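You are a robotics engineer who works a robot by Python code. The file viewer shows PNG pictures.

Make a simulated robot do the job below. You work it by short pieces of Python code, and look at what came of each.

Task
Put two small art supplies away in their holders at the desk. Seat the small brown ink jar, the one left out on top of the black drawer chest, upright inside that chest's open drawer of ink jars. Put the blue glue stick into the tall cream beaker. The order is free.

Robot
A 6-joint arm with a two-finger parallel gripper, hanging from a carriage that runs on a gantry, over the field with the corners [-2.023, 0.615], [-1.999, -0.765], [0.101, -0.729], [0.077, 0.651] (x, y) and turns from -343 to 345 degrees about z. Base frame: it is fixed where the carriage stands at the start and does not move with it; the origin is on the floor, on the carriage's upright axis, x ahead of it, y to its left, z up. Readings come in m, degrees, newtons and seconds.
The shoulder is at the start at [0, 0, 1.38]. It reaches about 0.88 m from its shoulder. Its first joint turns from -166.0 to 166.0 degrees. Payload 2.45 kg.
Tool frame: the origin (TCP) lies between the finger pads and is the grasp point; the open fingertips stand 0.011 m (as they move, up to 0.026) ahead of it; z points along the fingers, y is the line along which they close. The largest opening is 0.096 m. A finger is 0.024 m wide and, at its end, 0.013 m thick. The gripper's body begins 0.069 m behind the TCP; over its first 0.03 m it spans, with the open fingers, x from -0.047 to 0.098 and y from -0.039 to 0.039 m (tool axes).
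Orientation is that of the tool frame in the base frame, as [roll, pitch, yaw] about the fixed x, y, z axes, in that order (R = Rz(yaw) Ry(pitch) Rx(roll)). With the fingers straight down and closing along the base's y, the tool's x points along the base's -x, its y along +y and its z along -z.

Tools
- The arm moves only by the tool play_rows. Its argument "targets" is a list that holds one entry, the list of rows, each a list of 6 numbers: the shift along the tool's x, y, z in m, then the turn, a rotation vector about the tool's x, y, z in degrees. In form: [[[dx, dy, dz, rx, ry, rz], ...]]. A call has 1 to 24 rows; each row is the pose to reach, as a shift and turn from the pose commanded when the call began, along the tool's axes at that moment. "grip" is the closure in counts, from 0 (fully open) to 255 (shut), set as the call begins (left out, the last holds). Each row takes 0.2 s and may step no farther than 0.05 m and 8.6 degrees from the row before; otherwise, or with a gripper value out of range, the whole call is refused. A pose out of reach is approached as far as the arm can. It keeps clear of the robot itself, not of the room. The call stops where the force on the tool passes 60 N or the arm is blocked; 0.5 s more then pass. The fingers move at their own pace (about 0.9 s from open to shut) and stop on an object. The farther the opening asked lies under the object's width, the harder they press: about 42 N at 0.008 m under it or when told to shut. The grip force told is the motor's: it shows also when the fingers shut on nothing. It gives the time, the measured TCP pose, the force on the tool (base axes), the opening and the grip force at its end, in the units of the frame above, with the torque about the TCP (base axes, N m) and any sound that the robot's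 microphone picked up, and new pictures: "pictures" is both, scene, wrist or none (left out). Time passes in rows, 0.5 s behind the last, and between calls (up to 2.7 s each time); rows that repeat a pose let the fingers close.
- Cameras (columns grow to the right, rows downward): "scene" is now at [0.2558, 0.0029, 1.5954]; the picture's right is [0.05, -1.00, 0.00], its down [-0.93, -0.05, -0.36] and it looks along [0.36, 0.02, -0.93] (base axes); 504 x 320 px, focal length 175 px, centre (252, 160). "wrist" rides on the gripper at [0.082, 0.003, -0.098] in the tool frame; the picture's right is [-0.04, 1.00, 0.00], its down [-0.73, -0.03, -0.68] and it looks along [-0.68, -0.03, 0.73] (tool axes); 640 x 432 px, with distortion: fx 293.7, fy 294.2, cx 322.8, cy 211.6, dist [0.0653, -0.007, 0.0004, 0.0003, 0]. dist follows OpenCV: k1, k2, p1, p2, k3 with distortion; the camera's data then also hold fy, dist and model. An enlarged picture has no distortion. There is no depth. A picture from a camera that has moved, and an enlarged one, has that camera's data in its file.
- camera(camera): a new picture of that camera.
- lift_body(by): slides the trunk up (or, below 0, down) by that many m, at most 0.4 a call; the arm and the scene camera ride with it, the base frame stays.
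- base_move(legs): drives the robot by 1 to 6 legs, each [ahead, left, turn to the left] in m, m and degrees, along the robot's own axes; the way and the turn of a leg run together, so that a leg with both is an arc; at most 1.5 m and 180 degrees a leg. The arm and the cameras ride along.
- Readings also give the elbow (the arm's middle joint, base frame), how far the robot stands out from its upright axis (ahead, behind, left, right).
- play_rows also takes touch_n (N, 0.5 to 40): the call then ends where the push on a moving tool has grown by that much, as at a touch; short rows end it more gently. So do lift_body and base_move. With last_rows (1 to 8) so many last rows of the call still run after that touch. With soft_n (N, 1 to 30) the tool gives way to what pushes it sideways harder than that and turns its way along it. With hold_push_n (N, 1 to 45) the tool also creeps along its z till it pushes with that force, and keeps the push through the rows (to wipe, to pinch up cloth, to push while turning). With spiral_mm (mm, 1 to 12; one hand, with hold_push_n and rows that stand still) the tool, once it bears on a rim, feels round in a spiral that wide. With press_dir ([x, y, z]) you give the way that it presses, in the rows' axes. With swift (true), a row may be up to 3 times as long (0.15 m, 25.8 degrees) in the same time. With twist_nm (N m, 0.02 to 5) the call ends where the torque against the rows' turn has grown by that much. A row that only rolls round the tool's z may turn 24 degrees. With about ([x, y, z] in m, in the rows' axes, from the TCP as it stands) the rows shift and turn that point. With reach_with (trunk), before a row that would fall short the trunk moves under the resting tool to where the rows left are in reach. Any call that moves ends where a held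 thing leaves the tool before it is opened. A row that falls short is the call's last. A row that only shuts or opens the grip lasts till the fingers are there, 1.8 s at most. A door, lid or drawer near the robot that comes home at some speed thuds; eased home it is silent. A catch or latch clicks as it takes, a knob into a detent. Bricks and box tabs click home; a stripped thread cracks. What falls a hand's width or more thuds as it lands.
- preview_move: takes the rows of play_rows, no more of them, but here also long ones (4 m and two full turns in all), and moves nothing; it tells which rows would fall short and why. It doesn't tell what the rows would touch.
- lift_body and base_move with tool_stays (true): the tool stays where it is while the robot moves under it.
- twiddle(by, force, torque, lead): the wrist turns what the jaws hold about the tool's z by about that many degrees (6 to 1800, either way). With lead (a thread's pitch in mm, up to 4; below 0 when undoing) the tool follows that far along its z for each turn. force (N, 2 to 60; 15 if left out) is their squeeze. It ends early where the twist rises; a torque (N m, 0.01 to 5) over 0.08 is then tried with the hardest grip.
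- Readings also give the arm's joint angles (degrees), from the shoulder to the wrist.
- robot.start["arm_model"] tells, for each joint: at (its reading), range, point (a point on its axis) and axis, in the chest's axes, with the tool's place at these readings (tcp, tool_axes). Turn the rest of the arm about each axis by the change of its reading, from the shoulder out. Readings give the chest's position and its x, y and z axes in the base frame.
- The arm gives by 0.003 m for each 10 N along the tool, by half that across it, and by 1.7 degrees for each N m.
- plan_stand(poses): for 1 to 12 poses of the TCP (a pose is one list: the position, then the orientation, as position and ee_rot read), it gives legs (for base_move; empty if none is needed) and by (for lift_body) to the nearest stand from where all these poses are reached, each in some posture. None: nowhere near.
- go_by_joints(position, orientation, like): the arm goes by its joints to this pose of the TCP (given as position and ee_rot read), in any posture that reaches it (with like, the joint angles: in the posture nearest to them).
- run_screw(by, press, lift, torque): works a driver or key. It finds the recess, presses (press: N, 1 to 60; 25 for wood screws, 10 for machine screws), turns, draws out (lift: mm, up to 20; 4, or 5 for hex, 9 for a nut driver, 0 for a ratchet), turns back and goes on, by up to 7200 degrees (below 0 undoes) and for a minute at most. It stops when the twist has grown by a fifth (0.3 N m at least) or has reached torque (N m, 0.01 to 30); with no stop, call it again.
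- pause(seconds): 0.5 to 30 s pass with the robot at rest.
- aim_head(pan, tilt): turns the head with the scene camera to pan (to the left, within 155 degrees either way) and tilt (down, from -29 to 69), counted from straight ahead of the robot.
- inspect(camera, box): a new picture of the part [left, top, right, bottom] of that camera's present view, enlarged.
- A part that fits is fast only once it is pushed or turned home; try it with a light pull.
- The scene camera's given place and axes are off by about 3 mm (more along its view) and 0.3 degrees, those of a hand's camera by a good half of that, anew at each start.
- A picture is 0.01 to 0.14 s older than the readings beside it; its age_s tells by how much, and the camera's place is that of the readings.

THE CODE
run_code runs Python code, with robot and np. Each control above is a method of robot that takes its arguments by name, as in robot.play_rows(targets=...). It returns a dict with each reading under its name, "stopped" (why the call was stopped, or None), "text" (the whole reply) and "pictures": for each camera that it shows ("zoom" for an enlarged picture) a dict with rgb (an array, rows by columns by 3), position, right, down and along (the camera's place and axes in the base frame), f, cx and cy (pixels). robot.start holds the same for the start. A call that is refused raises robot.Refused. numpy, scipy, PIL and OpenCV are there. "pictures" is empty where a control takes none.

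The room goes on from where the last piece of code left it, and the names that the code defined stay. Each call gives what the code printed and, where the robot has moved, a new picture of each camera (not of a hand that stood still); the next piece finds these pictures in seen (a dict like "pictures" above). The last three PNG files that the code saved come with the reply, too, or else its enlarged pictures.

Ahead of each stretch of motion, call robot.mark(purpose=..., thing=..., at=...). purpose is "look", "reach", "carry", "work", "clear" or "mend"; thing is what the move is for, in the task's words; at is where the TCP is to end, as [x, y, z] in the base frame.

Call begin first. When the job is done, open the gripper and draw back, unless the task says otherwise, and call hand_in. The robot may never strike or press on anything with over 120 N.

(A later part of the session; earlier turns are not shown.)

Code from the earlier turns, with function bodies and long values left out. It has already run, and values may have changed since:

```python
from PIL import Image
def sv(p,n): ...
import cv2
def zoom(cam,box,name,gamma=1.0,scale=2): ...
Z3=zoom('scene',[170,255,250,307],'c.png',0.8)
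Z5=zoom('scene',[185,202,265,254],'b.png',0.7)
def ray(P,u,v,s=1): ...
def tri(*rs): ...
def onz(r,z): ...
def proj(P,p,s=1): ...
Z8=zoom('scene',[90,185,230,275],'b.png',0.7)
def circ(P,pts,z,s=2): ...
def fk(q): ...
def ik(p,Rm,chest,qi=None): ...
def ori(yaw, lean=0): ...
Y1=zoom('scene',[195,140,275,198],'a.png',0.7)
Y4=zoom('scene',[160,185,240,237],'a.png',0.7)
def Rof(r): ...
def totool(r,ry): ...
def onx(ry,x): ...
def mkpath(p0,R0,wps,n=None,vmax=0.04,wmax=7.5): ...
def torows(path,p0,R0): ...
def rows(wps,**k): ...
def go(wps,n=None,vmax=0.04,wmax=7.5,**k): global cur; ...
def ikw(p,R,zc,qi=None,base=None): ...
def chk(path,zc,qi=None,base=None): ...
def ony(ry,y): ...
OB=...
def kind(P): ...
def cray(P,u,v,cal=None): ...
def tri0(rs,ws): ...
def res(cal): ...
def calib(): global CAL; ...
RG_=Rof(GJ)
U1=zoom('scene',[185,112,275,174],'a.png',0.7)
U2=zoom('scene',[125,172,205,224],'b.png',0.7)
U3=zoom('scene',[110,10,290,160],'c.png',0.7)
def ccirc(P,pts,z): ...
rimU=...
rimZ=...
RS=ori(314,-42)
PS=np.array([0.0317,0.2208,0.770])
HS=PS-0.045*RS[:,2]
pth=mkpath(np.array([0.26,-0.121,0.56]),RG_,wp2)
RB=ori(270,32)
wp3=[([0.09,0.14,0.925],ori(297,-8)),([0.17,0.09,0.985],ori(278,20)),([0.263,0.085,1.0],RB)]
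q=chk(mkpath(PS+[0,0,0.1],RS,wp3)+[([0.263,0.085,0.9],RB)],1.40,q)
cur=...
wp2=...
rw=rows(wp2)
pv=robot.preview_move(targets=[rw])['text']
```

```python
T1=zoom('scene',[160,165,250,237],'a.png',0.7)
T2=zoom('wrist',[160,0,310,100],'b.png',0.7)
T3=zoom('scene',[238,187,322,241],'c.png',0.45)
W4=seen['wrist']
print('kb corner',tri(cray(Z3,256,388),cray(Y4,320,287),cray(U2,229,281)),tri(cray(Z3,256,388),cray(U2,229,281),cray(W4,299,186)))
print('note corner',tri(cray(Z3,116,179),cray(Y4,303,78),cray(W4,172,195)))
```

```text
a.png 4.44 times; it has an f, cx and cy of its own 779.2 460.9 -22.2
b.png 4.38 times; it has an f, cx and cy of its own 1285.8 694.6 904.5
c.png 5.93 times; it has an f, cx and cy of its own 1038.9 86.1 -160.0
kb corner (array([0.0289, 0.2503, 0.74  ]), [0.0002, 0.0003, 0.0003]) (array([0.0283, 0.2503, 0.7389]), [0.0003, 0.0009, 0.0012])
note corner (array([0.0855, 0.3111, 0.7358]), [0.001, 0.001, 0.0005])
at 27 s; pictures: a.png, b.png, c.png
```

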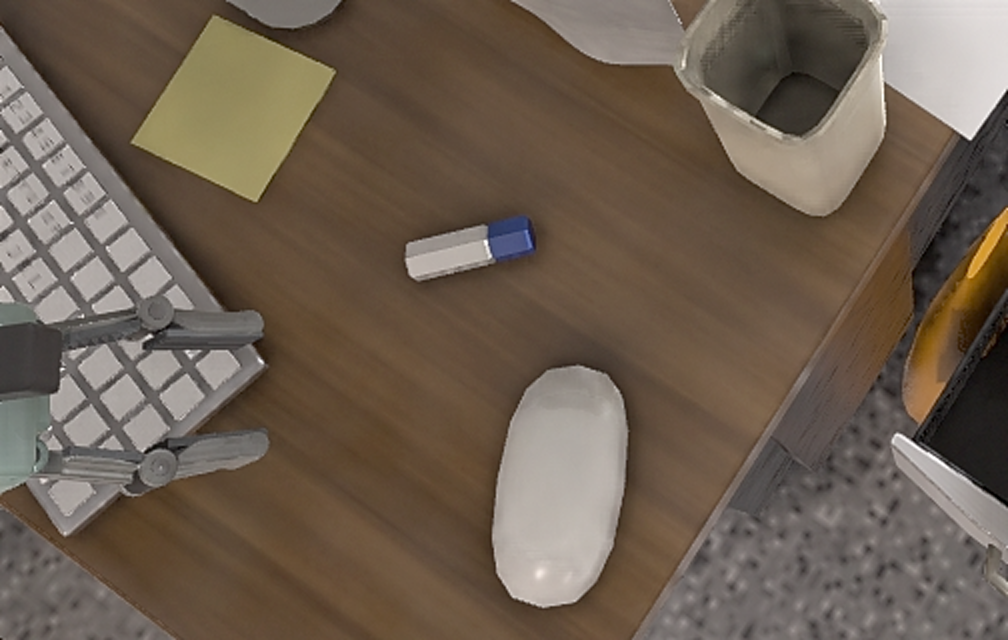

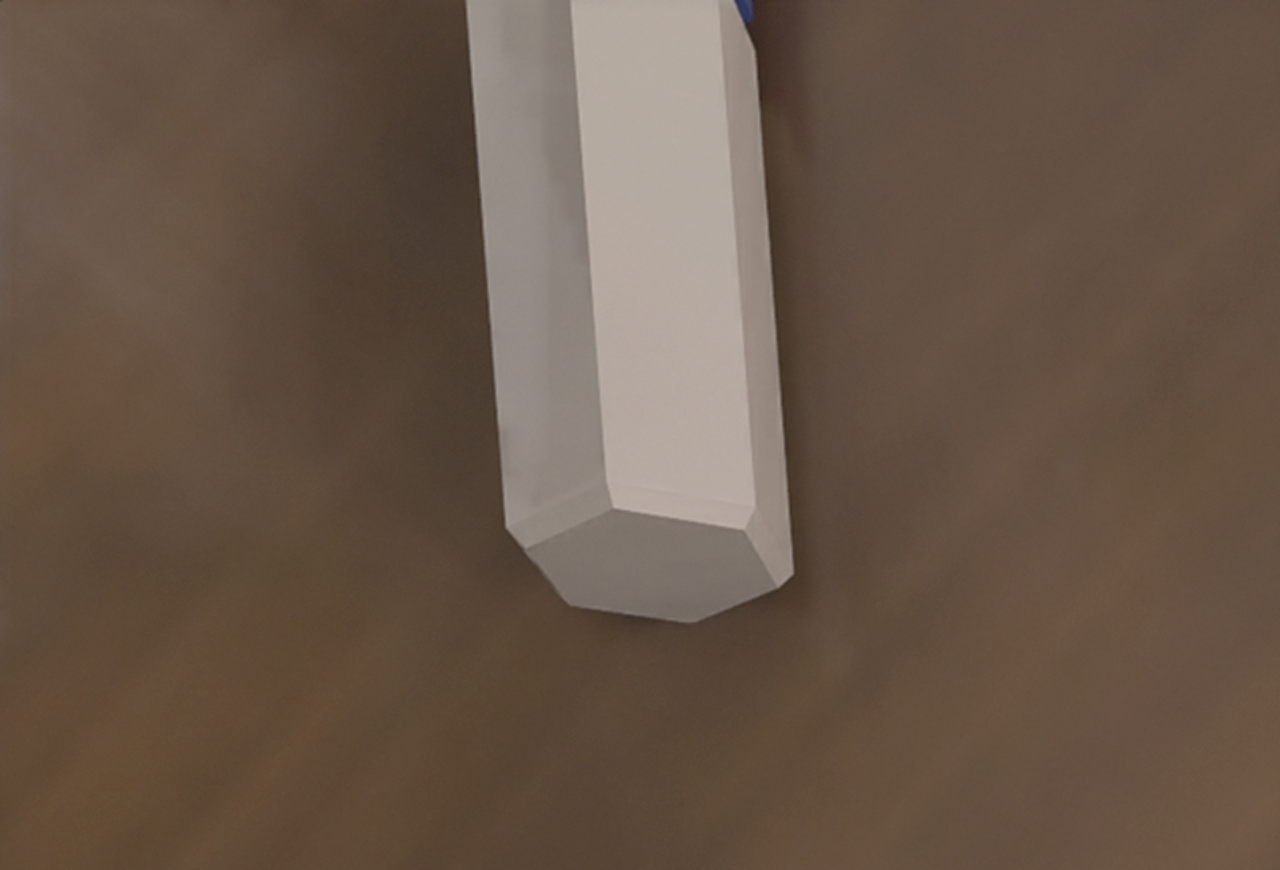

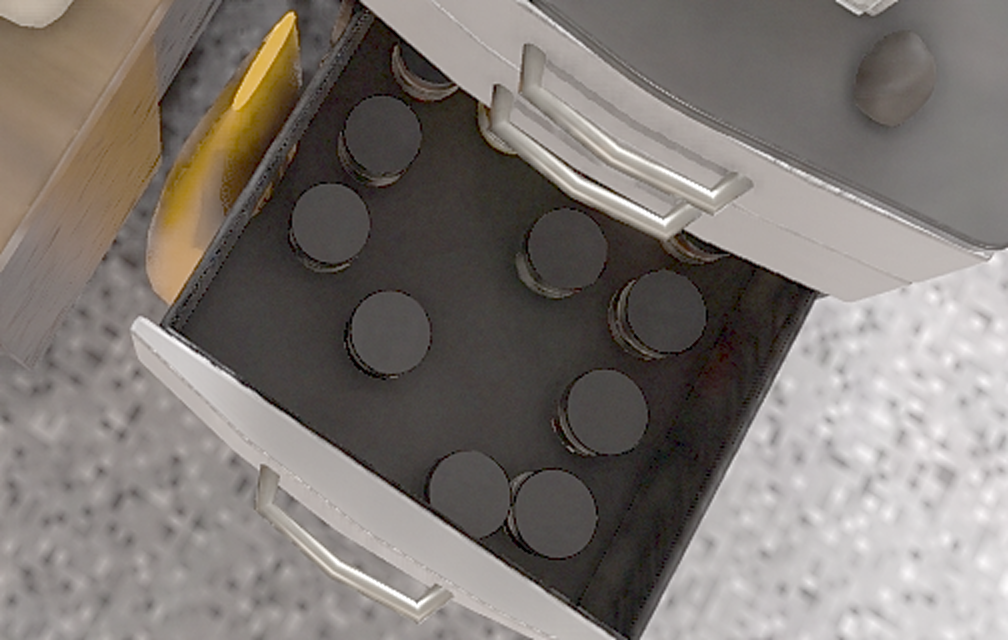

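```python
T4=zoom('wrist',[0,115,320,330],'a.png',0.7)
T5=zoom('scene',[180,179,220,205],'b.png',0.7)
OB['note']+=[(W4,172,195),(T1,256,201)]
OB['note2']=[(Z8,640,459),(T1,336,70),(W4,69,128),(U3,319,590)]
OB['note3']=[(Z8,505,616),(T1,132,143),(W4,106,293)]
OB['kb']=[(Z3,256,388),(Y4,320,287),(U2,229,281),(W4,299,186),(T1,268,365)]
calib()
print('mouse',onz(cray(Y4,672,591),0.75),onz(cray(T1,545,607),0.75))
print('beaker',onz(cray(Y1,560,507),0.9),onz(cray(T1,800,141),0.9))
print('end',tri(cray(T2,745,528),cray(T1,406,261)))
for z in (0.746,0.75,0.754): print(z,[onz(cray(T2,*p),z)[:2].tolist() for p in [(613,508),(745,529),(571,0),(720,0),(607,482),(753,505)]])
for z in (0.739,0.743,0.747): print(z,[onz(cray(T2,*p),z)[:2].tolist() for p in [(506,526),(794,573),(526,549),(779,586)]])
for z in (0.732,0.736,0.74): print(z,[onz(cray(T2,*p),z)[:2].tolist() for p in [(570,604),(692,623)]])
```

```text
a.png 2.04 times; it has an f, cx and cy of its own 600.6 633.8 195.9
b.png 12.31 times; it has an f, cx and cy of its own 2157.7 892.0 -233.8
[-0.0012 -0.0007  0.0018  0.0063 -0.003   0.0022 -0.0011 -0.0002  0.0023
 -0.0025 -0.0001 -0.0022] 13.113311397493838
chestBR (array([ 0.708, -0.299,  0.66 ]), [0.0001, 0.0006, 0.0007])
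trayBR (array([ 0.6359, -0.2149,  0.8197]), [0.0003, 0.0009, 0.0007, 0.0009])
trayBL (array([ 0.6418, -0.0529,  0.8206]), [0.0005, 0.0009, 0.0005])
papBR (array([ 0.6162, -0.1623,  0.8249]), [0.0002, 0.0003, 0.0002])
papFR (array([ 0.4702, -0.1937,  0.8237]), [0.0002, 0.0003, 0.0008, 0.0008, 0.0006, 0.0006])
papFL (array([ 0.4449, -0.0774,  0.8252]), [0.0005, 0.0003, 0.0007, 0.0005])
tube1 (array([ 0.5331, -0.2165,  0.827 ]), [0.0003, 0.0004, 0.0006, 0.0002, 0.0001])
tube2 (array([ 0.5746, -0.1893,  0.8277]), [0.0001, 0.0004, 0.0003, 0.0001])
dpR (array([0.3079, 0.0239, 0.7397]), [0.0004, 0.0006, 0.0003, 0.0002])
dpL (array([0.3155, 0.2392, 0.739 ]), [0.0003, 0.0006, 0.0003, 0.0004])
note (array([0.0844, 0.3092, 0.7389]), [0.0008, 0.0005, 0.0003, 0.0006])
L1 (array([ 0.3514, -0.0601,  0.3122]), [0.0009, 0.0003, 0.001])
L2 (array([ 0.2929, -0.061 ,  0.3115]), [0.0005, 0.0003, 0.0004])
R2 (array([ 0.2891, -0.2386,  0.3143]), [0.0, 0.0])
R3 (array([ 0.229 , -0.2411,  0.3109]), [0.0001, 0.0001])
R4 (array([ 0.2123, -0.1978,  0.3115]), [0.0001, 0.0001])
jar (array([ 0.4823, -0.2613,  0.7165]), [0.0006, 0.0009, 0.0002, 0.0002])
stickmid (array([0.0525, 0.1918, 0.7536]), [0.0002, 0.0004, 0.0006])
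traybase (array([ 0.6376, -0.2142,  0.6601]), [0.0011, 0.001, 0.0006])
covertip (array([0.2681, 0.1535, 0.9247]), [0.0003, 0.0005, 0.0002, 0.0003])
stickend (array([0.025 , 0.2201, 0.7558]), [0.0002, 0.0005, 0.0003])
capend (array([0.0663, 0.1774, 0.755 ]), [0.0005, 0.0005])
note2 (array([0.1588, 0.3214, 0.7396]), [0.0003, 0.0005, 0.0004, 0.0007])
note3 (array([0.0723, 0.3846, 0.7377]), [0.0001, 0.0004, 0.0004])
kb (array([0.0275, 0.2491, 0.7406]), [0.0002, 0.0004, 0.0005, 0.0003, 0.0004])
mouse [0.0166 0.0683 0.75  ] [0.0166 0.0681 0.75  ]
beaker [0.2325 0.0619 0.9   ] [0.2316 0.0626 0.9   ]
end (array([0.1004, 0.2182, 0.753 ]), [0.0039, 0.0039])
0.746 [[0.109, 0.2199], [0.1009, 0.2146], [0.1355, 0.1955], [0.1275, 0.1884], [0.1106, 0.2188], [0.1017, 0.213]]
0.75 [[0.1067, 0.2204], [0.0988, 0.2152], [0.1326, 0.1966], [0.1248, 0.1896], [0.1082, 0.2194], [0.0995, 0.2136]]
0.754 [[0.1044, 0.2209], [0.0967, 0.2159], [0.1298, 0.1976], [0.1221, 0.1908], [0.1059, 0.2199], [0.0974, 0.2143]]
0.739 [[0.118, 0.2253], [0.0997, 0.2134], [0.1158, 0.2256], [0.0999, 0.2149]]
0.743 [[0.1156, 0.2257], [0.0977, 0.214], [0.1134, 0.226], [0.0979, 0.2155]]
0.747 [[0.1133, 0.2261], [0.0957, 0.2147], [0.1111, 0.2263], [0.0959, 0.2161]]
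0.732 [[0.1145, 0.2257], [0.1065, 0.2204]]
0.736 [[0.1123, 0.2261], [0.1044, 0.2209]]
0.74 [[0.11, 0.2264], [0.1024, 0.2213]]
at 27 s; pictures: a.png, b.png
```

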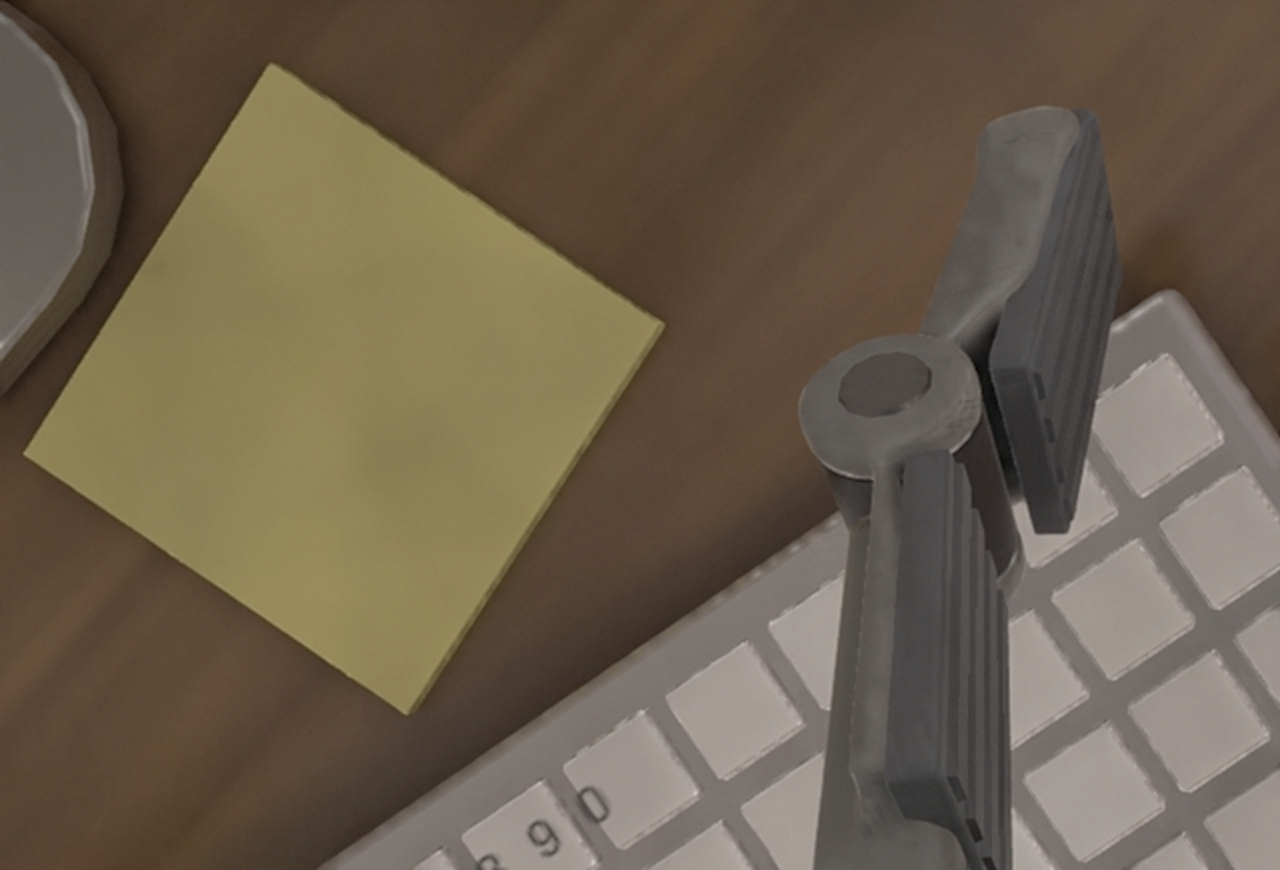

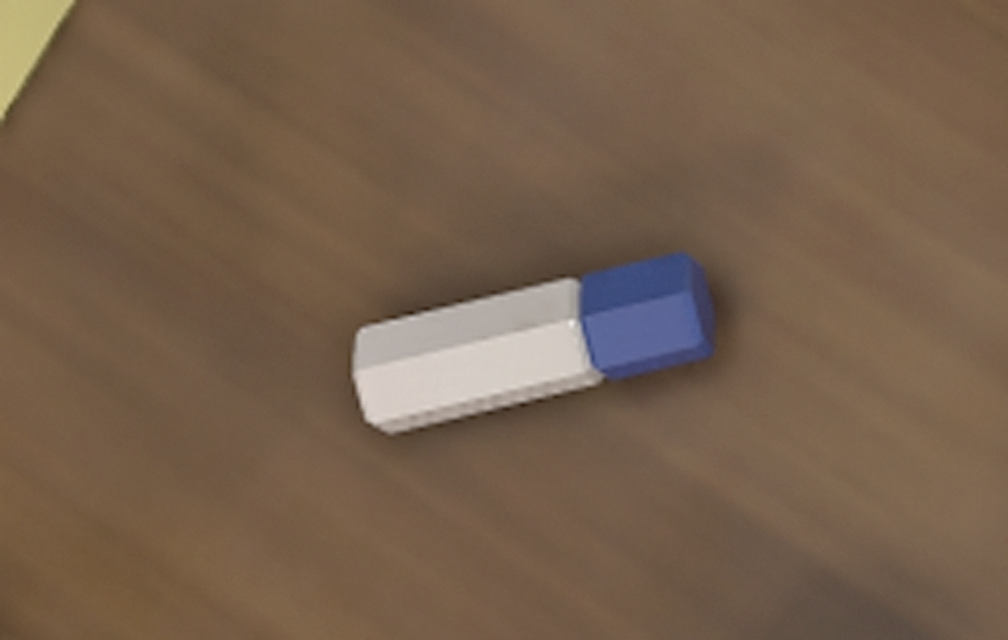

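```python
Bp,e=tri(cray(T2,613,508),cray(T5,353,374));print(Bp,e)
print('C',tri(cray(T2,745,529),cray(T5,367,421)))
print('ridge',onz(cray(T5,353,374),0.755),onz(cray(T5,690,290),0.755),onz(cray(T2,613,508),0.755),onz(cray(T2,571,0),0.755))
Bq=onz(cray(T2,613,508),0.755);a=np.array([np.cos(np.radians(-43)),np.sin(np.radians(-43)),0]);nrm=np.array([-a[1],a[0],0])
H=[]
for p in [(526,549),(613,508),(745,529),(779,586),(692,623),(570,604)]:
    o,d=cray(T2,*p);q_=o+d*((Bq-o)@a)/(d@a);H.append(q_);print(round((q_-Bq)@nrm,4),q_[2].round(4))
print(np.mean(H,0))
for p in [(277,143),(372,141),(256,146),(397,143),(231,210),(423,204)]: print(onx(totool(cur,cray(W4,*p)),0.012))
```

```text
[0.1034 0.2211 0.7555] [0.0001, 0.0001]
C (array([0.0983, 0.2153, 0.751 ]), [0.0001, 0.0001])
ridge [0.1033 0.2212 0.755 ] [0.1474 0.1807 0.755 ] [0.1038 0.2211 0.755 ] [0.129  0.1979 0.755 ]
0.0076 0.7505
-0.0 0.7551
-0.0078 0.7507
-0.0079 0.742
-0.0001 0.7374
0.0075 0.742
[0.10372386 0.22101835 0.74628342]
[ 0.012  -0.0214  0.0235]
[0.012  0.0215 0.0225]
[ 0.012  -0.0307  0.0214]
[0.012  0.0322 0.02  ]
[ 0.012  -0.0322 -0.021 ]
[ 0.012   0.0336 -0.0206]
at 27 s; pictures: none, as the robot has not moved
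```

```python
RS=ori(317.4,-42);PS=np.array([0.1052,0.2196,0.7665])
wp=[(PS-0.03*RS[:,2],RS),(PS,RS)]
pv=robot.preview_move(targets=[rows(wp,vmax=0.022)])['text'];print(pv)
if 'every row is in reach' in pv:
    robot.mark(purpose='reach',thing='blue glue stick',at=PS.tolist())
    go(wp,vmax=0.022)
    Q1=zoom('wrist',[220,50,430,220],'a.png',0.7)
    Q2=zoom('scene',[165,175,225,213],'b.png',0.7)
```

```text
every row is in reach
clock: 29.4
position: [0.1044, 0.2189, 0.7678]
ee_rot: [-180.0, -42.5, -42.9]
wrist_force: [-2.4, -0.3, 6.0]
torque: [-0.08, 0.03, 0.0]
width: 0.0395
gripper_force: 0.2
joint angles: [-49.9, 38.0, 0.0, 37.0, -35.0, -99.4, -55.2]
elbow: [-0.0539, 0.0426, 1.0454]
joints allow a turn about the tool's z of: [220.0, -110.0]
trunk travel left (down, up): [-0.494, 0.108]
robot x, y, heading: [-0.0955, -0.2009, 30.1]
stands out: [0.424, 0.097, 0.47, 0.11]
chest position: [-0.0972, -0.2016, 1.3015]
chest axes: [[0.8651, 0.5016, 0.0], [-0.5016, 0.8651, 0.0002], [0.0001, -0.0002, 1.0]]
head pan, tilt: [3.0, 68.8]
a.png 2.61 times; it has an f, cx and cy of its own 765.7 314.4 413.2
b.png 8.40 times; it has an f, cx and cy of its own 1472.6 730.8 -125.6
at 29 s; pictures: scene, wrist, a.png, b.png
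```

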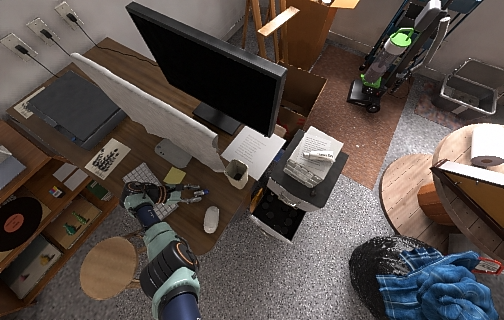

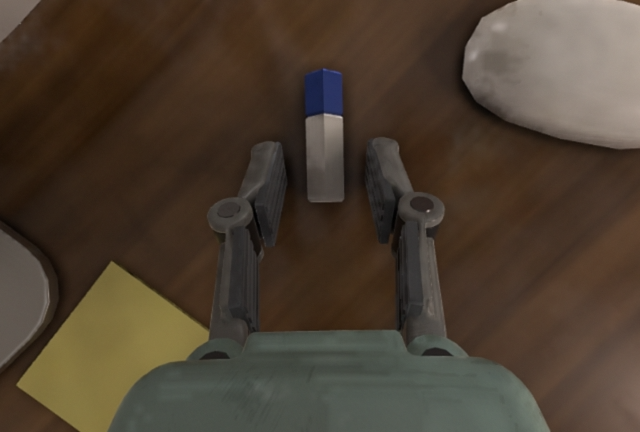

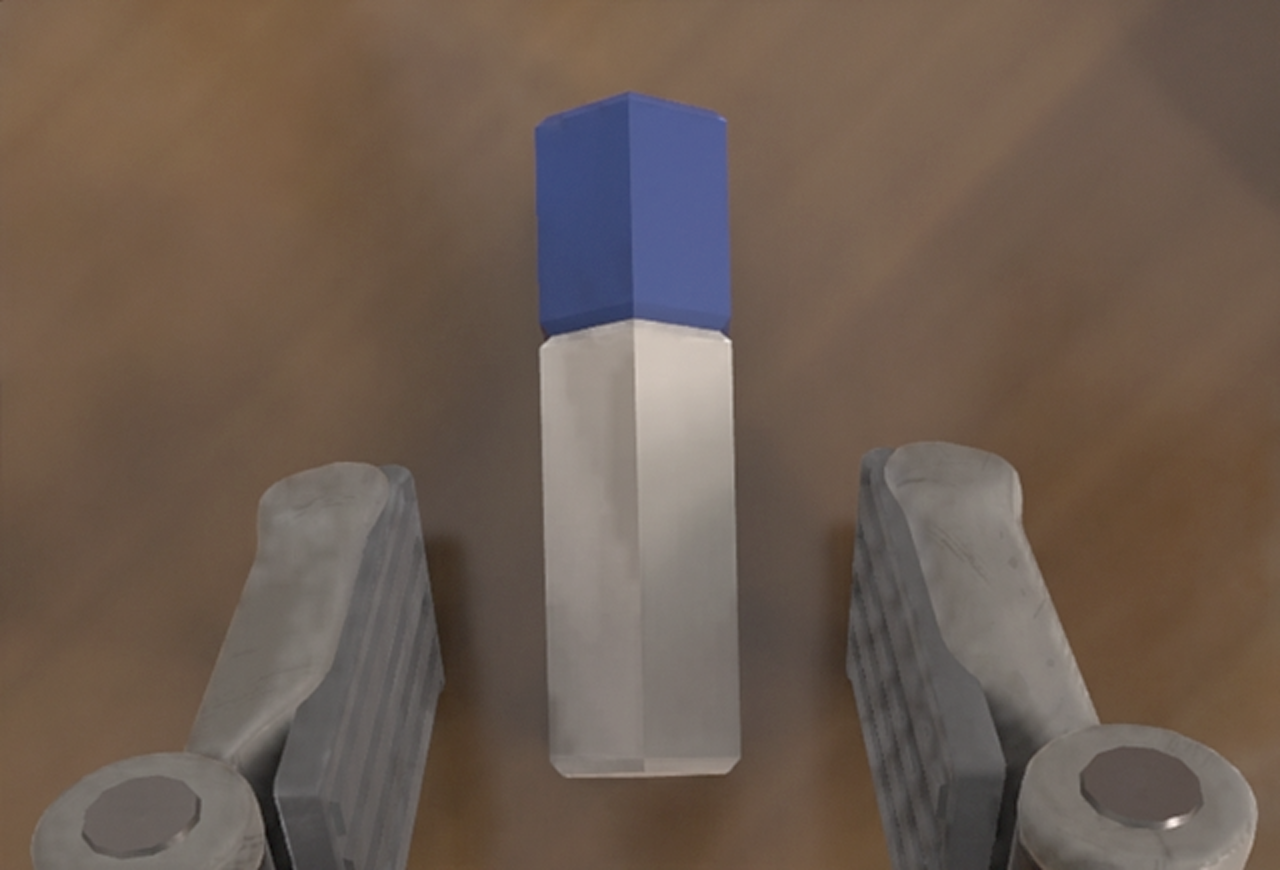

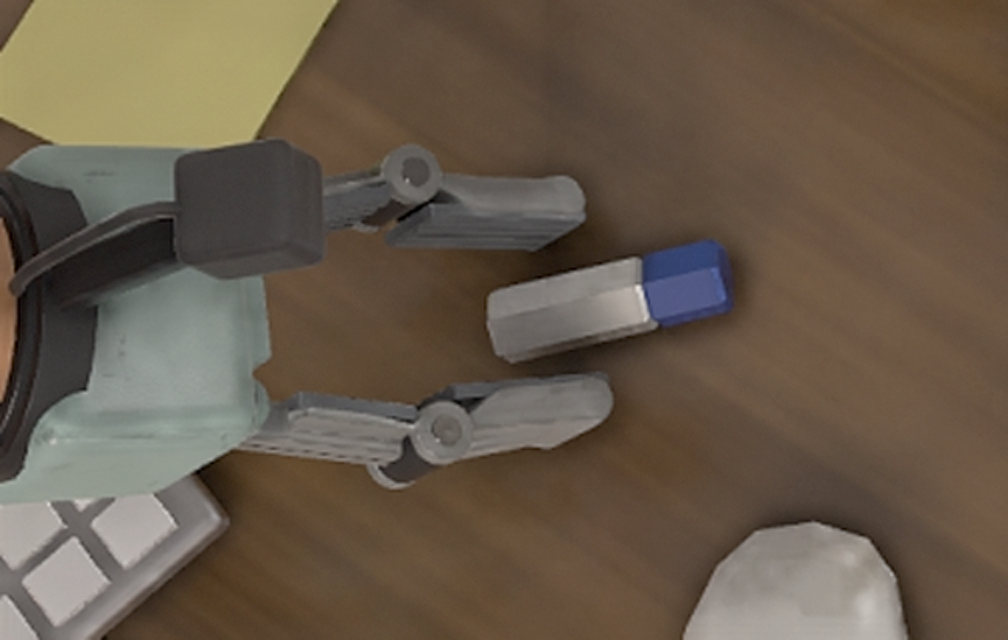

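```python
up=(Rof(cur).T@np.array([0,0,0.003])).tolist()+[0,0,0]
cur=robot.play_rows(targets=[[up,up,up]],grip=230,pictures='wrist');print(cur['text'])
GS=cur;sv(cur['pictures']['wrist'],'a.png')
if 0.013<cur['width']<0.022:
    robot.mark(purpose='carry',thing='blue glue stick',at=[0.105,0.219,0.87])
    cur=robot.lift_body(by=0.10);print(cur['text'])
    Q3=zoom('wrist',[220,50,430,220],'b.png',0.7)
    Q4=zoom('scene',[170,155,260,213],'c.png',0.7)
```

```text
clock: 30.1
position: [0.1056, 0.2173, 0.7686]
ee_rot: [-180.0, -42.5, -43.0]
wrist_force: [0.5, -0.9, 1.2]
mean force: [0.07, -0.2, 0.45]
torque: [-0.03, -0.01, 0.0]
width: 0.0199
gripper_force: 14.9
joint angles: [-49.8, 37.8, 0.0, 37.6, -35.1, -99.6, -55.5]
elbow: [-0.0541, 0.0408, 1.0405]
joints allow a turn about the tool's z of: [220.0, -110.0]
trunk travel left (down, up): [-0.494, 0.108]
robot x, y, heading: [-0.0955, -0.2009, 30.1]
stands out: [0.415, 0.097, 0.469, 0.11]
chest position: [-0.097, -0.2017, 1.3014]
chest axes: [[0.8652, 0.5015, 0.0001], [-0.5015, 0.8652, 0.0001], [0.0, -0.0001, 1.0]]
head pan, tilt: [3.0, 68.8]
clock: 31.9
position: [0.1046, 0.2171, 0.8677]
ee_rot: [-180.0, -42.5, -42.9]
wrist_force: [0.1, 0.4, -0.8]
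torque: [0.0, 0.01, 0.0]
width: 0.0199
gripper_force: 40.6
joint angles: [-49.9, 37.5, 0.0, 38.1, -35.0, -99.8, -55.6]
elbow: [-0.056, 0.0351, 1.1421]
trunk travel left (down, up): [-0.594, 0.008]
robot x, y, heading: [-0.0955, -0.2009, 30.1]
stands out: [0.414, 0.097, 0.469, 0.11]
chest position: [-0.0963, -0.2018, 1.4]
chest axes: [[0.8652, 0.5015, -0.0001], [-0.5015, 0.8652, -0.0001], [0.0, 0.0001, 1.0]]
head pan, tilt: [3.0, 68.8]
b.png 2.61 times; it has an f, cx and cy of its own 765.7 314.4 413.2
c.png 5.52 times; it has an f, cx and cy of its own 967.2 456.1 27.6
at 32 s; pictures: scene, wrist, a.png, b.png, c.png
```

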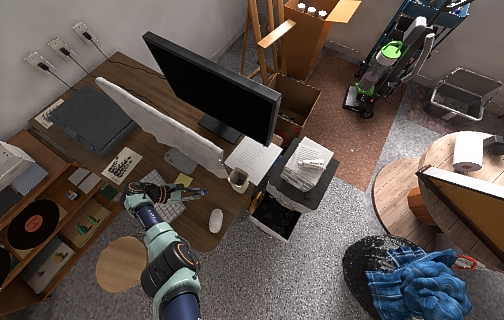

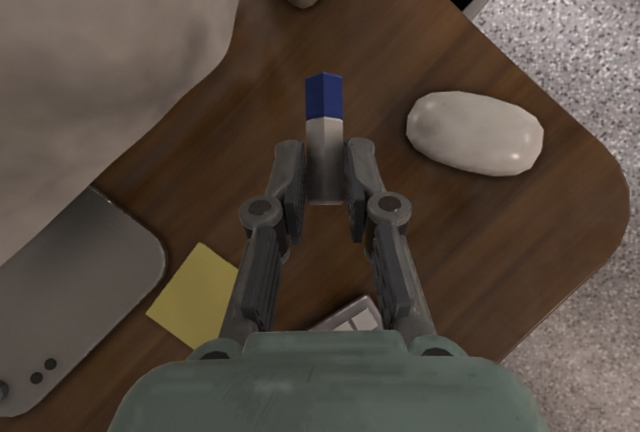

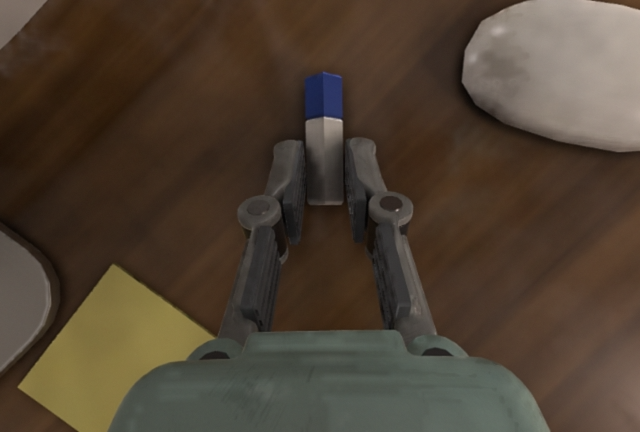

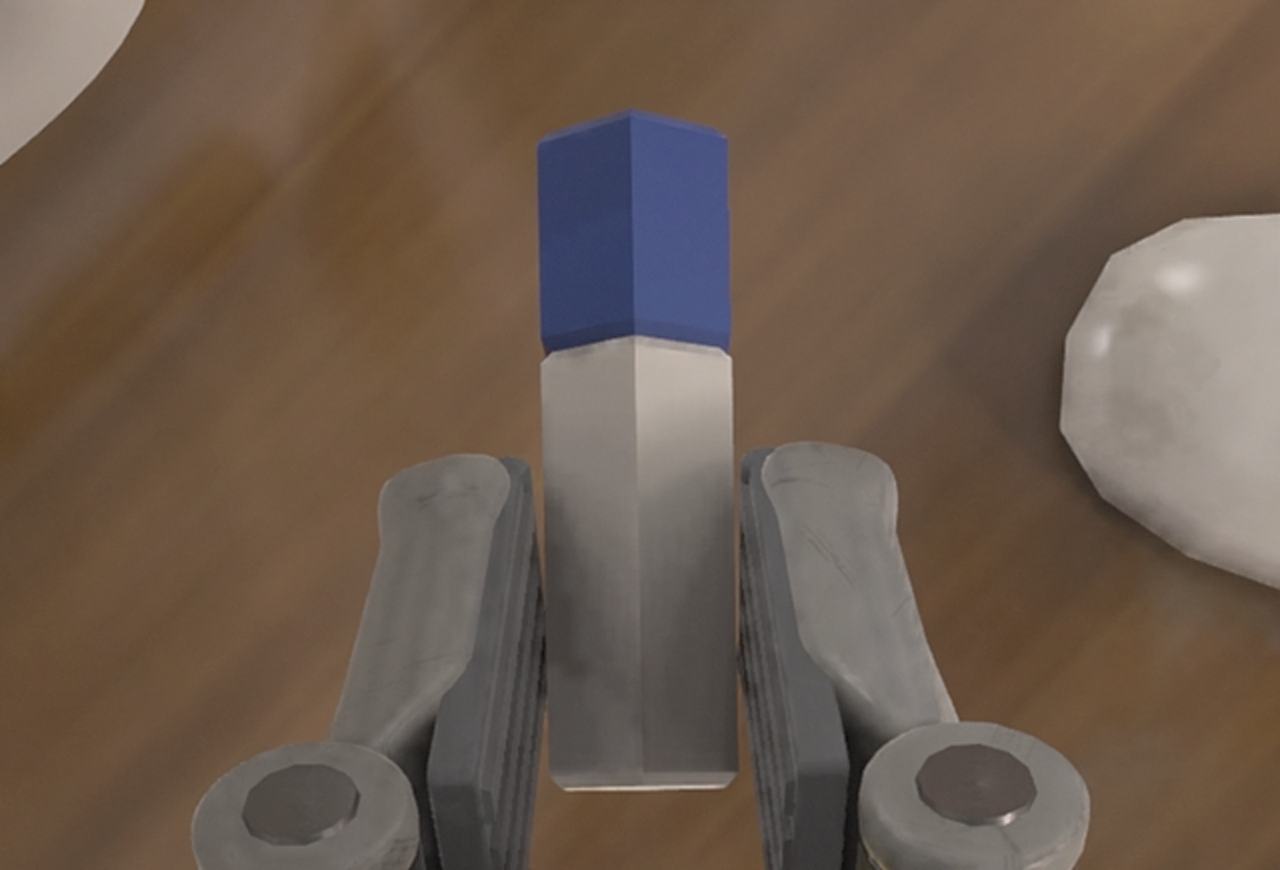

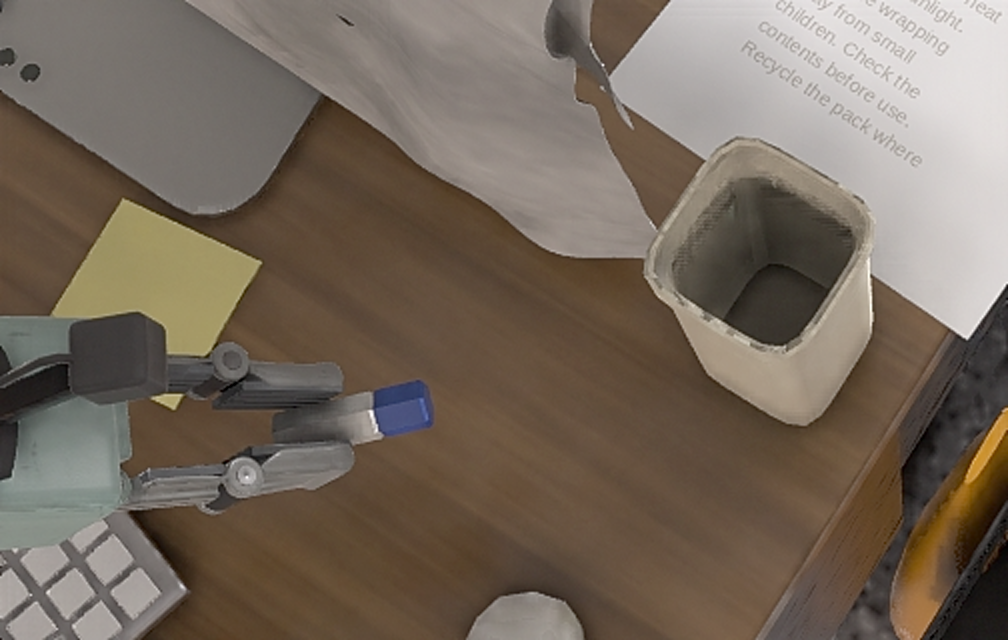

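```python
Rg=Rof(GS);a=np.array([np.cos(np.radians(-42.6)),np.sin(np.radians(-42.6)),0])
w_end=np.array([0.1037,0.221,0.7463]);c_end=w_end+0.06*a
tw=Rg.T@(w_end-GS['position']);tc=Rg.T@(c_end-GS['position']);print(tw.round(4),tc.round(4))
inU=[(432,70),(465,70),(585,128),(635,163),(650,187),(645,212),(533,370),(498,386),(460,383),(315,305),(282,275),(279,250),(298,210),(398,88)]
inZ=[(505,203),(640,207),(657,225),(657,380),(640,411),(490,408),(468,380),(468,235)]
inQ=[(745,176),(775,180),(845,215),(857,240),(800,325),(780,345),(672,275),(680,255),(725,188)]
flo=[(560,224),(640,224),(530,245),(522,330),(524,370),(550,394),(635,398)]
img=np.full((800,800,3),255,np.uint8)
def px(p): return (int(400-(p[1]-0.093)*8000),int(400-(p[0]-0.262)*8000))
for i in range(-5,6): cv2.line(img,(400+80*i,0),(400+80*i,800),(220,220,220));cv2.line(img,(0,400+80*i),(800,400+80*i),(220,220,220))
for P,pts,z,c in [(U1,rimU,.898,(255,0,0)),(Z5,rimZ,.898,(0,0,255)),(U1,inU,.898,(255,120,0)),(Z5,inZ,.87,(0,160,0)),(Z5,flo,.745,(0,0,0))]:
    q_=np.array([onz(cray(P,*p),z) for p in pts]);print(q_.min(0),q_.max(0))
    cv2.polylines(img,[np.array([px(p) for p in q_])],True,c,1)
Image.fromarray(img).save('a.png')
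for p in [(380,510),(896,490),(335,735),(955,715),(190,830),(1088,800)]: print(onx(totool(cur,cray(Q3,*p)),0.010))
HP=np.array([[x,y,z] for x in(-.012,.012) for y in (-.033,.033) for z in(.027,-.03)]+[[x,y,z] for x in(-.047,0,.105) for y in (-.04,0,.04) for z in(-.069,-.13)]+[[x,y,z] for x in(-.07,0,.07) for y in (-.06,0,.06) for z in(-.18,-.26)]+[list(tc+d) for d in np.r_[np.eye(3),-np.eye(3)]*.01])
def bd(P,lo,hi): return np.linalg.norm(np.maximum(0,np.maximum(np.array(lo)-P,P-np.array(hi))),axis=1).min().round(3)
RB=ori(270,35);print('stick in base',(RB@tw).round(4),(RB@tc).round(4))
HB=np.array([0.262,0.079,0.985])
wp3=[([0.135,0.135,0.93],ori(297,-5)),([0.19,0.088,0.985],ori(278,24)),(HB,RB)]
for p,R in mkpath(np.array(cur['position']),Rof(cur),wp3):
    Pw=HP@R.T+p;print(p.round(3),bd(Pw,[.23,.137,.7],[.29,.8,1.11]),bd(Pw,[.224,.055,.7],[.30,.131,.9]))
print(robot.preview_move(targets=[rows(wp3)])['text'])
```

```text
[-0.018  -0.0014  0.0138] [ 0.0263 -0.0018  0.0543]
[0.2247 0.0561 0.898 ] [0.2989 0.1301 0.898 ]
[0.2242 0.0551 0.898 ] [0.2992 0.1314 0.898 ]
[0.2274 0.059  0.898 ] [0.2965 0.1264 0.898 ]
[0.2312 0.0618 0.87  ] [0.2923 0.1252 0.87  ]
[0.2325 0.0792 0.745 ] [0.2924 0.1227 0.745 ]
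[ 0.01   -0.0227  0.0209]
[0.01   0.0226 0.0213]
[ 0.01   -0.0223 -0.01  ]
[ 0.01    0.0229 -0.0099]
[ 0.01   -0.0309 -0.0198]
[ 0.01    0.0305 -0.0194]
stick in base [ 0.0014  0.0226 -0.001 ] [ 0.0018  0.0096 -0.0596]
[0.105 0.212 0.871] 0.072 0.082
[0.107 0.2   0.878] 0.064 0.078
[0.111 0.186 0.888] 0.054 0.074
[0.116 0.172 0.898] 0.044 0.071
[0.121 0.159 0.908] 0.04 0.069
[0.128 0.147 0.919] 0.037 0.062
[0.134 0.136 0.929] 0.028 0.054
[0.142 0.125 0.941] 0.037 0.049
[0.15  0.114 0.956] 0.039 0.049
[0.16  0.104 0.969] 0.04 0.049
[0.172 0.096 0.98 ] 0.027 0.043
[0.188 0.089 0.985] 0.025 0.034
[0.216 0.083 0.985] 0.028 0.017
[0.247 0.08  0.985] 0.031 0.017
[0.262 0.079 0.985] 0.033 0.017
every row is in reach
at 32 s; pictures: scene, wrist, a.png
```

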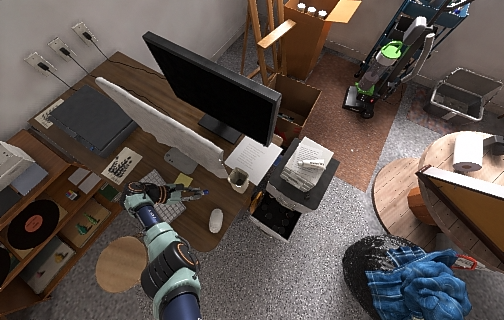

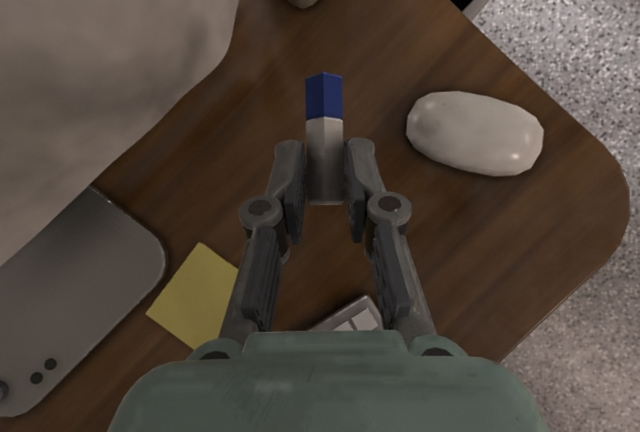

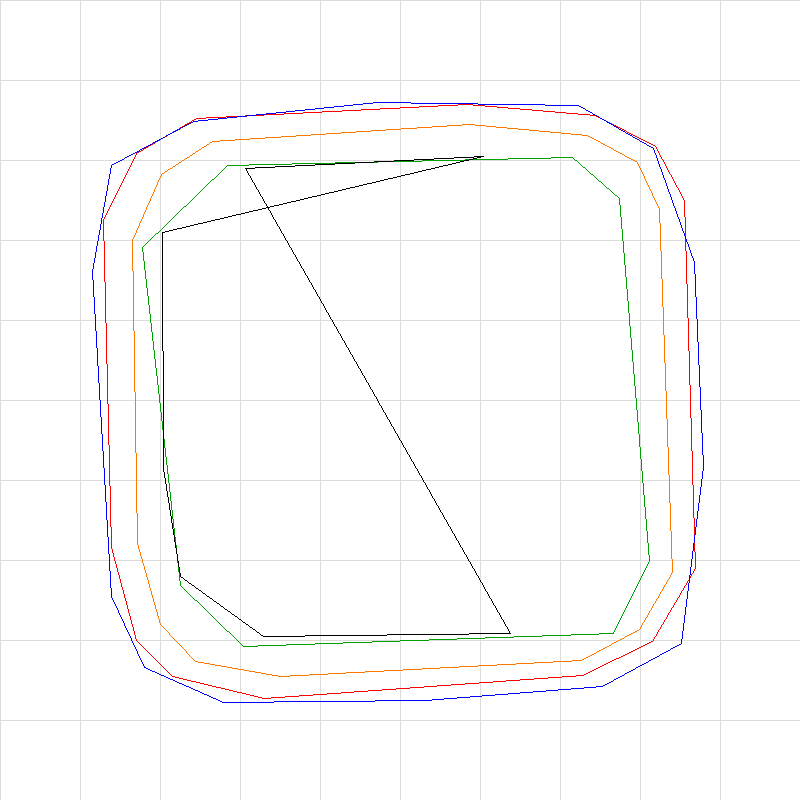

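```python
RB=ori(272,32);HB=np.array([0.262,0.081,0.978])
wp3=[([0.122,0.125,0.93],ori(297,-5)),([0.19,0.076,0.992],ori(278,25)),([0.24,0.078,0.992],RB),(HB,RB)]
m=[]
for p,R in mkpath(np.array(cur['position']),Rof(cur),wp3):
    Pw=HP@R.T+p;m.append((bd(Pw,[.23,.137,.7],[.29,.8,1.11]),bd(Pw,[.224,.055,.7],[.30,.131,.9])))
print(np.array(m).T)
pv=robot.preview_move(targets=[rows(wp3)])['text'];print(pv)
if 'every row is in reach' in pv:
    robot.mark(purpose='carry',thing='blue glue stick',at=[0.262,0.085,0.897])
    go(wp3)
    B1=zoom('wrist',[170,0,480,210],'a.png',0.7)
    B2=zoom('scene',[200,145,280,197],'b.png',0.7)
```

```text
[[0.073 0.066 0.058 0.049 0.052 0.046 0.045 0.05  0.058 0.05  0.039 0.036
  0.034 0.032 0.031]
 [0.082 0.079 0.078 0.077 0.075 0.07  0.066 0.062 0.06  0.058 0.049 0.039
  0.023 0.019 0.01 ]]
would fall short: row 7, 8, 9 (row 7: joint 5 at its end (1 is at the shoulder); short by 0.008 m and 3.0 degrees; another posture of the arm reaches the last pose; with reach_with the robot looks for a place from which the rows are in reach)
at 32 s; pictures: scene, wrist
```

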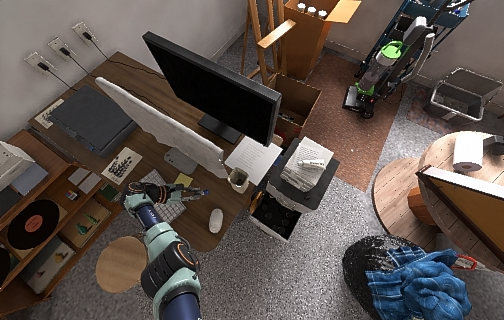

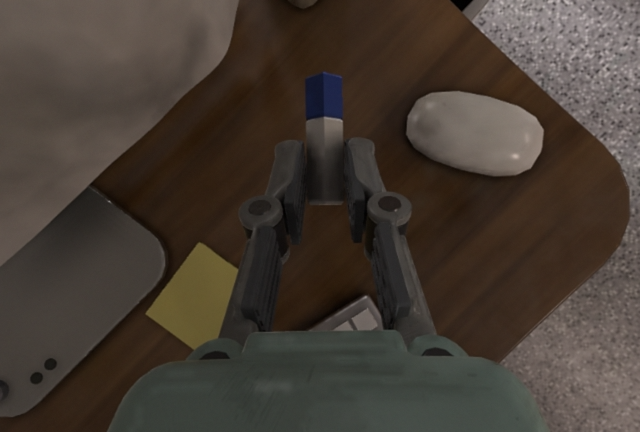

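```python
wp3=[([0.128,0.128,0.915],ori(294,-1)),([0.19,0.078,0.988],ori(277,27)),([0.24,0.078,0.992],RB),(HB,RB)]
m=[]
for p,R in mkpath(np.array(cur['position']),Rof(cur),wp3):
    Pw=HP@R.T+p;m.append((bd(Pw,[.23,.137,.7],[.29,.8,1.11]),bd(Pw,[.224,.055,.7],[.30,.131,.9])))
print(np.array(m).T)
pv=robot.preview_move(targets=[rows(wp3)])['text'];print(pv)
if 'every row is in reach' in pv and np.array(m)[:,0].min()>0.025:
    robot.mark(purpose='carry',thing='blue glue stick',at=[0.262,0.085,0.897])
    go(wp3)
    B1=zoom('wrist',[170,0,480,210],'a.png',0.7)
    B2=zoom('scene',[200,145,280,197],'b.png',0.7)
```

```text
[[0.073 0.066 0.058 0.049 0.048 0.045 0.04  0.042 0.045 0.048 0.038 0.034
  0.033 0.032 0.031]
 [0.082 0.08  0.078 0.077 0.076 0.069 0.063 0.058 0.051 0.048 0.045 0.036
  0.023 0.019 0.01 ]]
every row is in reach
clock: 35.2
position: [0.2644, 0.0805, 0.9752]
ee_rot: [179.6, 32.4, -88.2]
wrist_force: [0.0, 0.1, -1.2]
torque: [0.02, -0.01, -0.04]
width: 0.0199
gripper_force: 41.0
joint angles: [5.8, 12.4, 0.0, 103.4, 30.3, -100.9, -57.7]
elbow: [0.0058, -0.1548, 1.063]
joints allow a turn about the tool's z of: [230.0, -110.0]
trunk travel left (down, up): [-0.594, 0.008]
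robot x, y, heading: [-0.0955, -0.2009, 30.1]
stands out: [0.485, 0.094, 0.114, 0.11]
chest position: [-0.0963, -0.2018, 1.3999]
chest axes: [[0.8652, 0.5015, -0.0001], [-0.5015, 0.8652, 0.0], [0.0, 0.0, 1.0]]
head pan, tilt: [3.0, 68.8]
a.png 2.10 times; it has an f, cx and cy of its own 616.7 315.6 434.5
b.png 6.15 times; it has an f, cx and cy of its own 1078.8 325.8 92.3
at 35 s; pictures: scene, wrist, a.png, b.png
```

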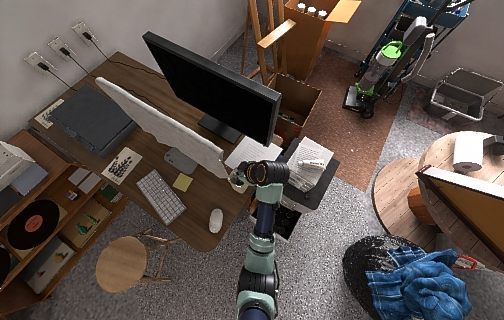

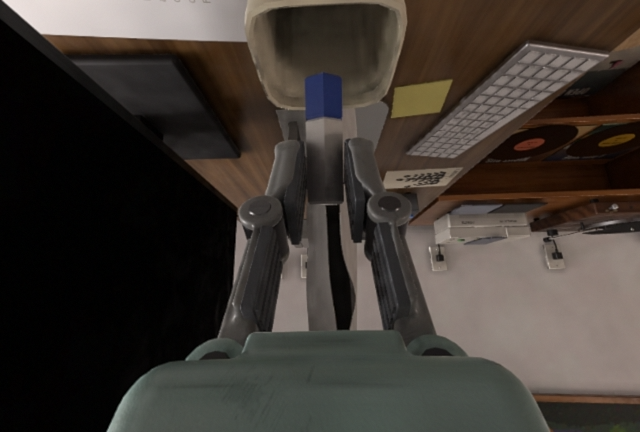

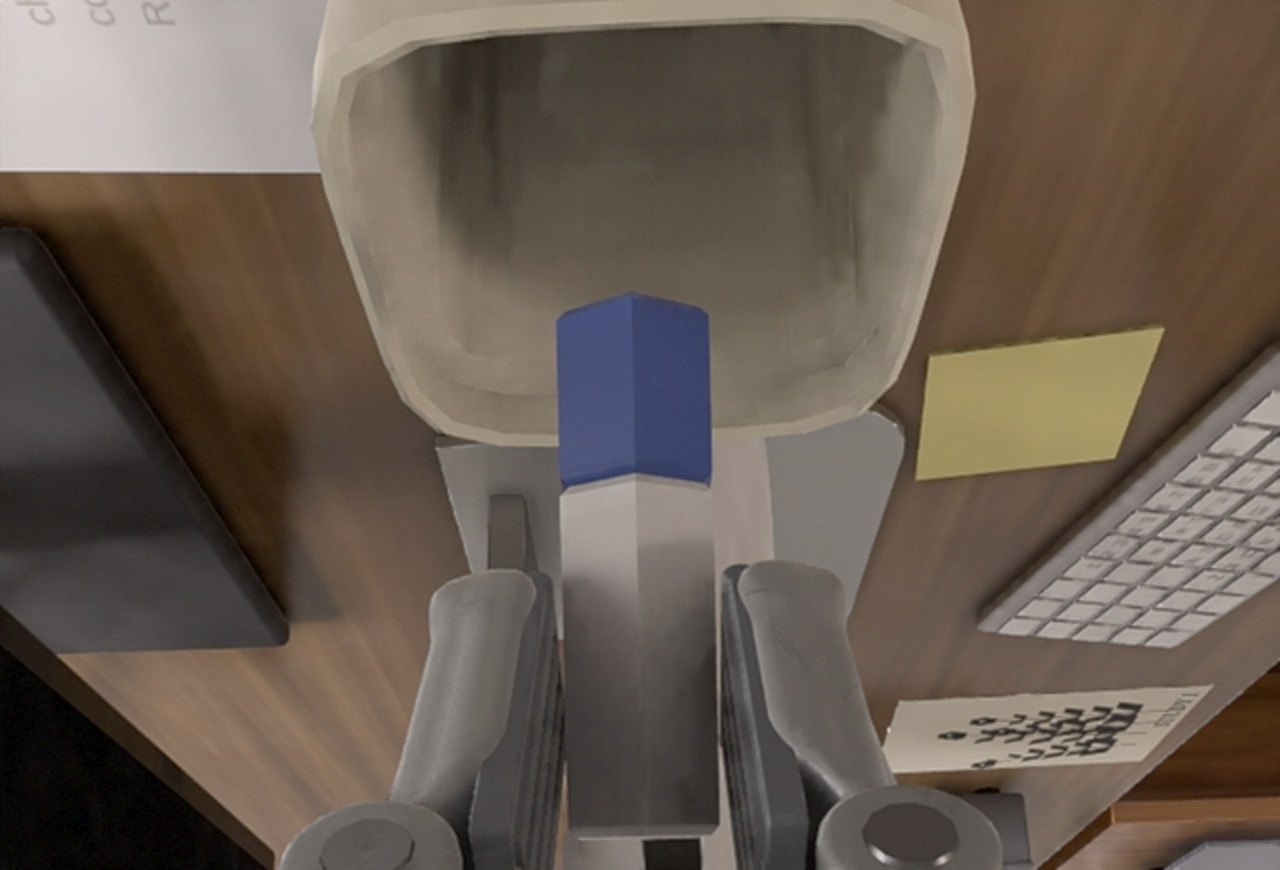

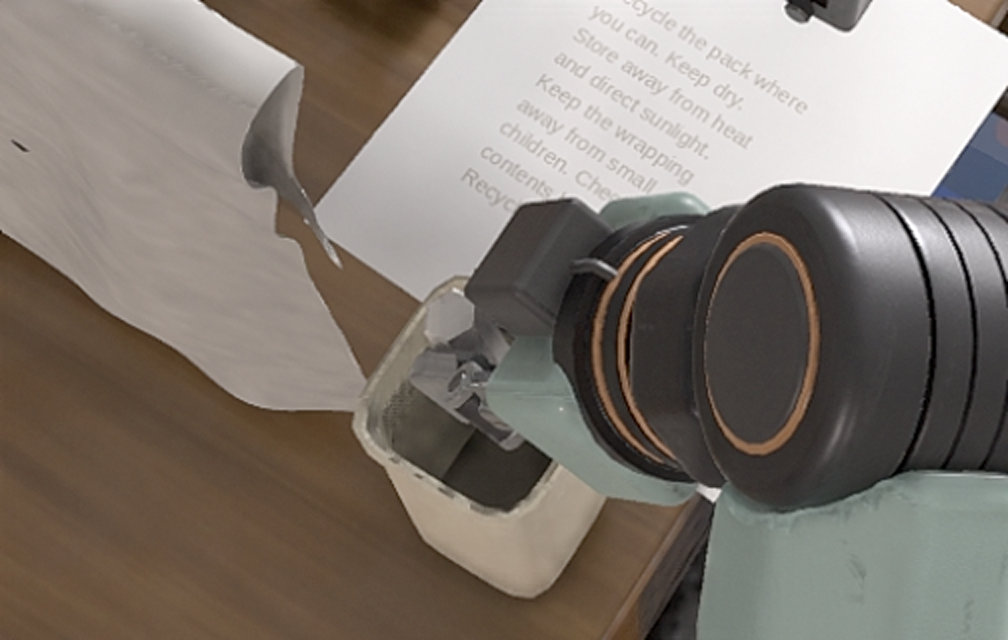

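```python
rimB=[(312,125),(325,62),(410,22),(640,2),(865,0),(940,28),(975,92),(945,215),(895,380),(862,413),(800,432),(500,446),(445,433),(402,398),(345,260)]
for z in (0.89,0.894,0.898,0.902):
    q_=np.array([onz(cray(B1,*p),z) for p in rimB]);print(z,q_.min(0),q_.max(0),(q_.min(0)+q_.max(0))/2)
```

```text
0.89 [0.2213 0.0661 0.89  ] [0.303  0.1472 0.89  ] [0.26215 0.10665 0.89   ]
0.894 [0.2227 0.0627 0.894 ] [0.3018 0.1413 0.894 ] [0.26225 0.102   0.894  ]
0.898 [0.2242 0.0594 0.898 ] [0.3007 0.1354 0.898 ] [0.26245 0.0974  0.898  ]
0.902 [0.2256 0.056  0.902 ] [0.2995 0.1294 0.902 ] [0.26255 0.0927  0.902  ]
at 35 s; pictures: none, as the robot has not moved
```

```python
PB=np.array([0.2625,0.085,0.900])
robot.mark(purpose='carry',thing='blue glue stick',at=PB.tolist())
_=go([(PB,RB)],vmax=0.01,touch_n=2.5)
B3=zoom('wrist',[170,60,480,270],'a.png',0.7)
B4=zoom('scene',[200,145,280,197],'b.png',0.7)
```

```text
clock: 38.9
position: [0.2622, 0.0876, 0.9002]
ee_rot: [-179.9, 31.6, -88.1]
wrist_force: [1.0, 0.3, -0.3]
torque: [0.0, 0.0, -0.04]
width: 0.0199
gripper_force: 41.1
joint angles: [4.6, 10.0, 0.0, 92.7, 28.9, -88.9, -63.4]
elbow: [-0.0111, -0.1597, 1.0595]
joints allow a turn about the tool's z of: [230.0, -100.0]
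trunk travel left (down, up): [-0.594, 0.008]
robot x, y, heading: [-0.0955, -0.2009, 30.1]
stands out: [0.486, 0.094, 0.114, 0.11]
chest position: [-0.0963, -0.2018, 1.3999]
chest axes: [[0.8652, 0.5015, 0.0], [-0.5015, 0.8652, 0.0], [0.0, 0.0, 1.0]]
head pan, tilt: [3.0, 68.8]
a.png 2.10 times; it has an f, cx and cy of its own 617.0 315.7 312.9
b.png 6.15 times; it has an f, cx and cy of its own 1078.8 325.8 92.3
at 39 s; pictures: scene, wrist, a.png, b.png
```

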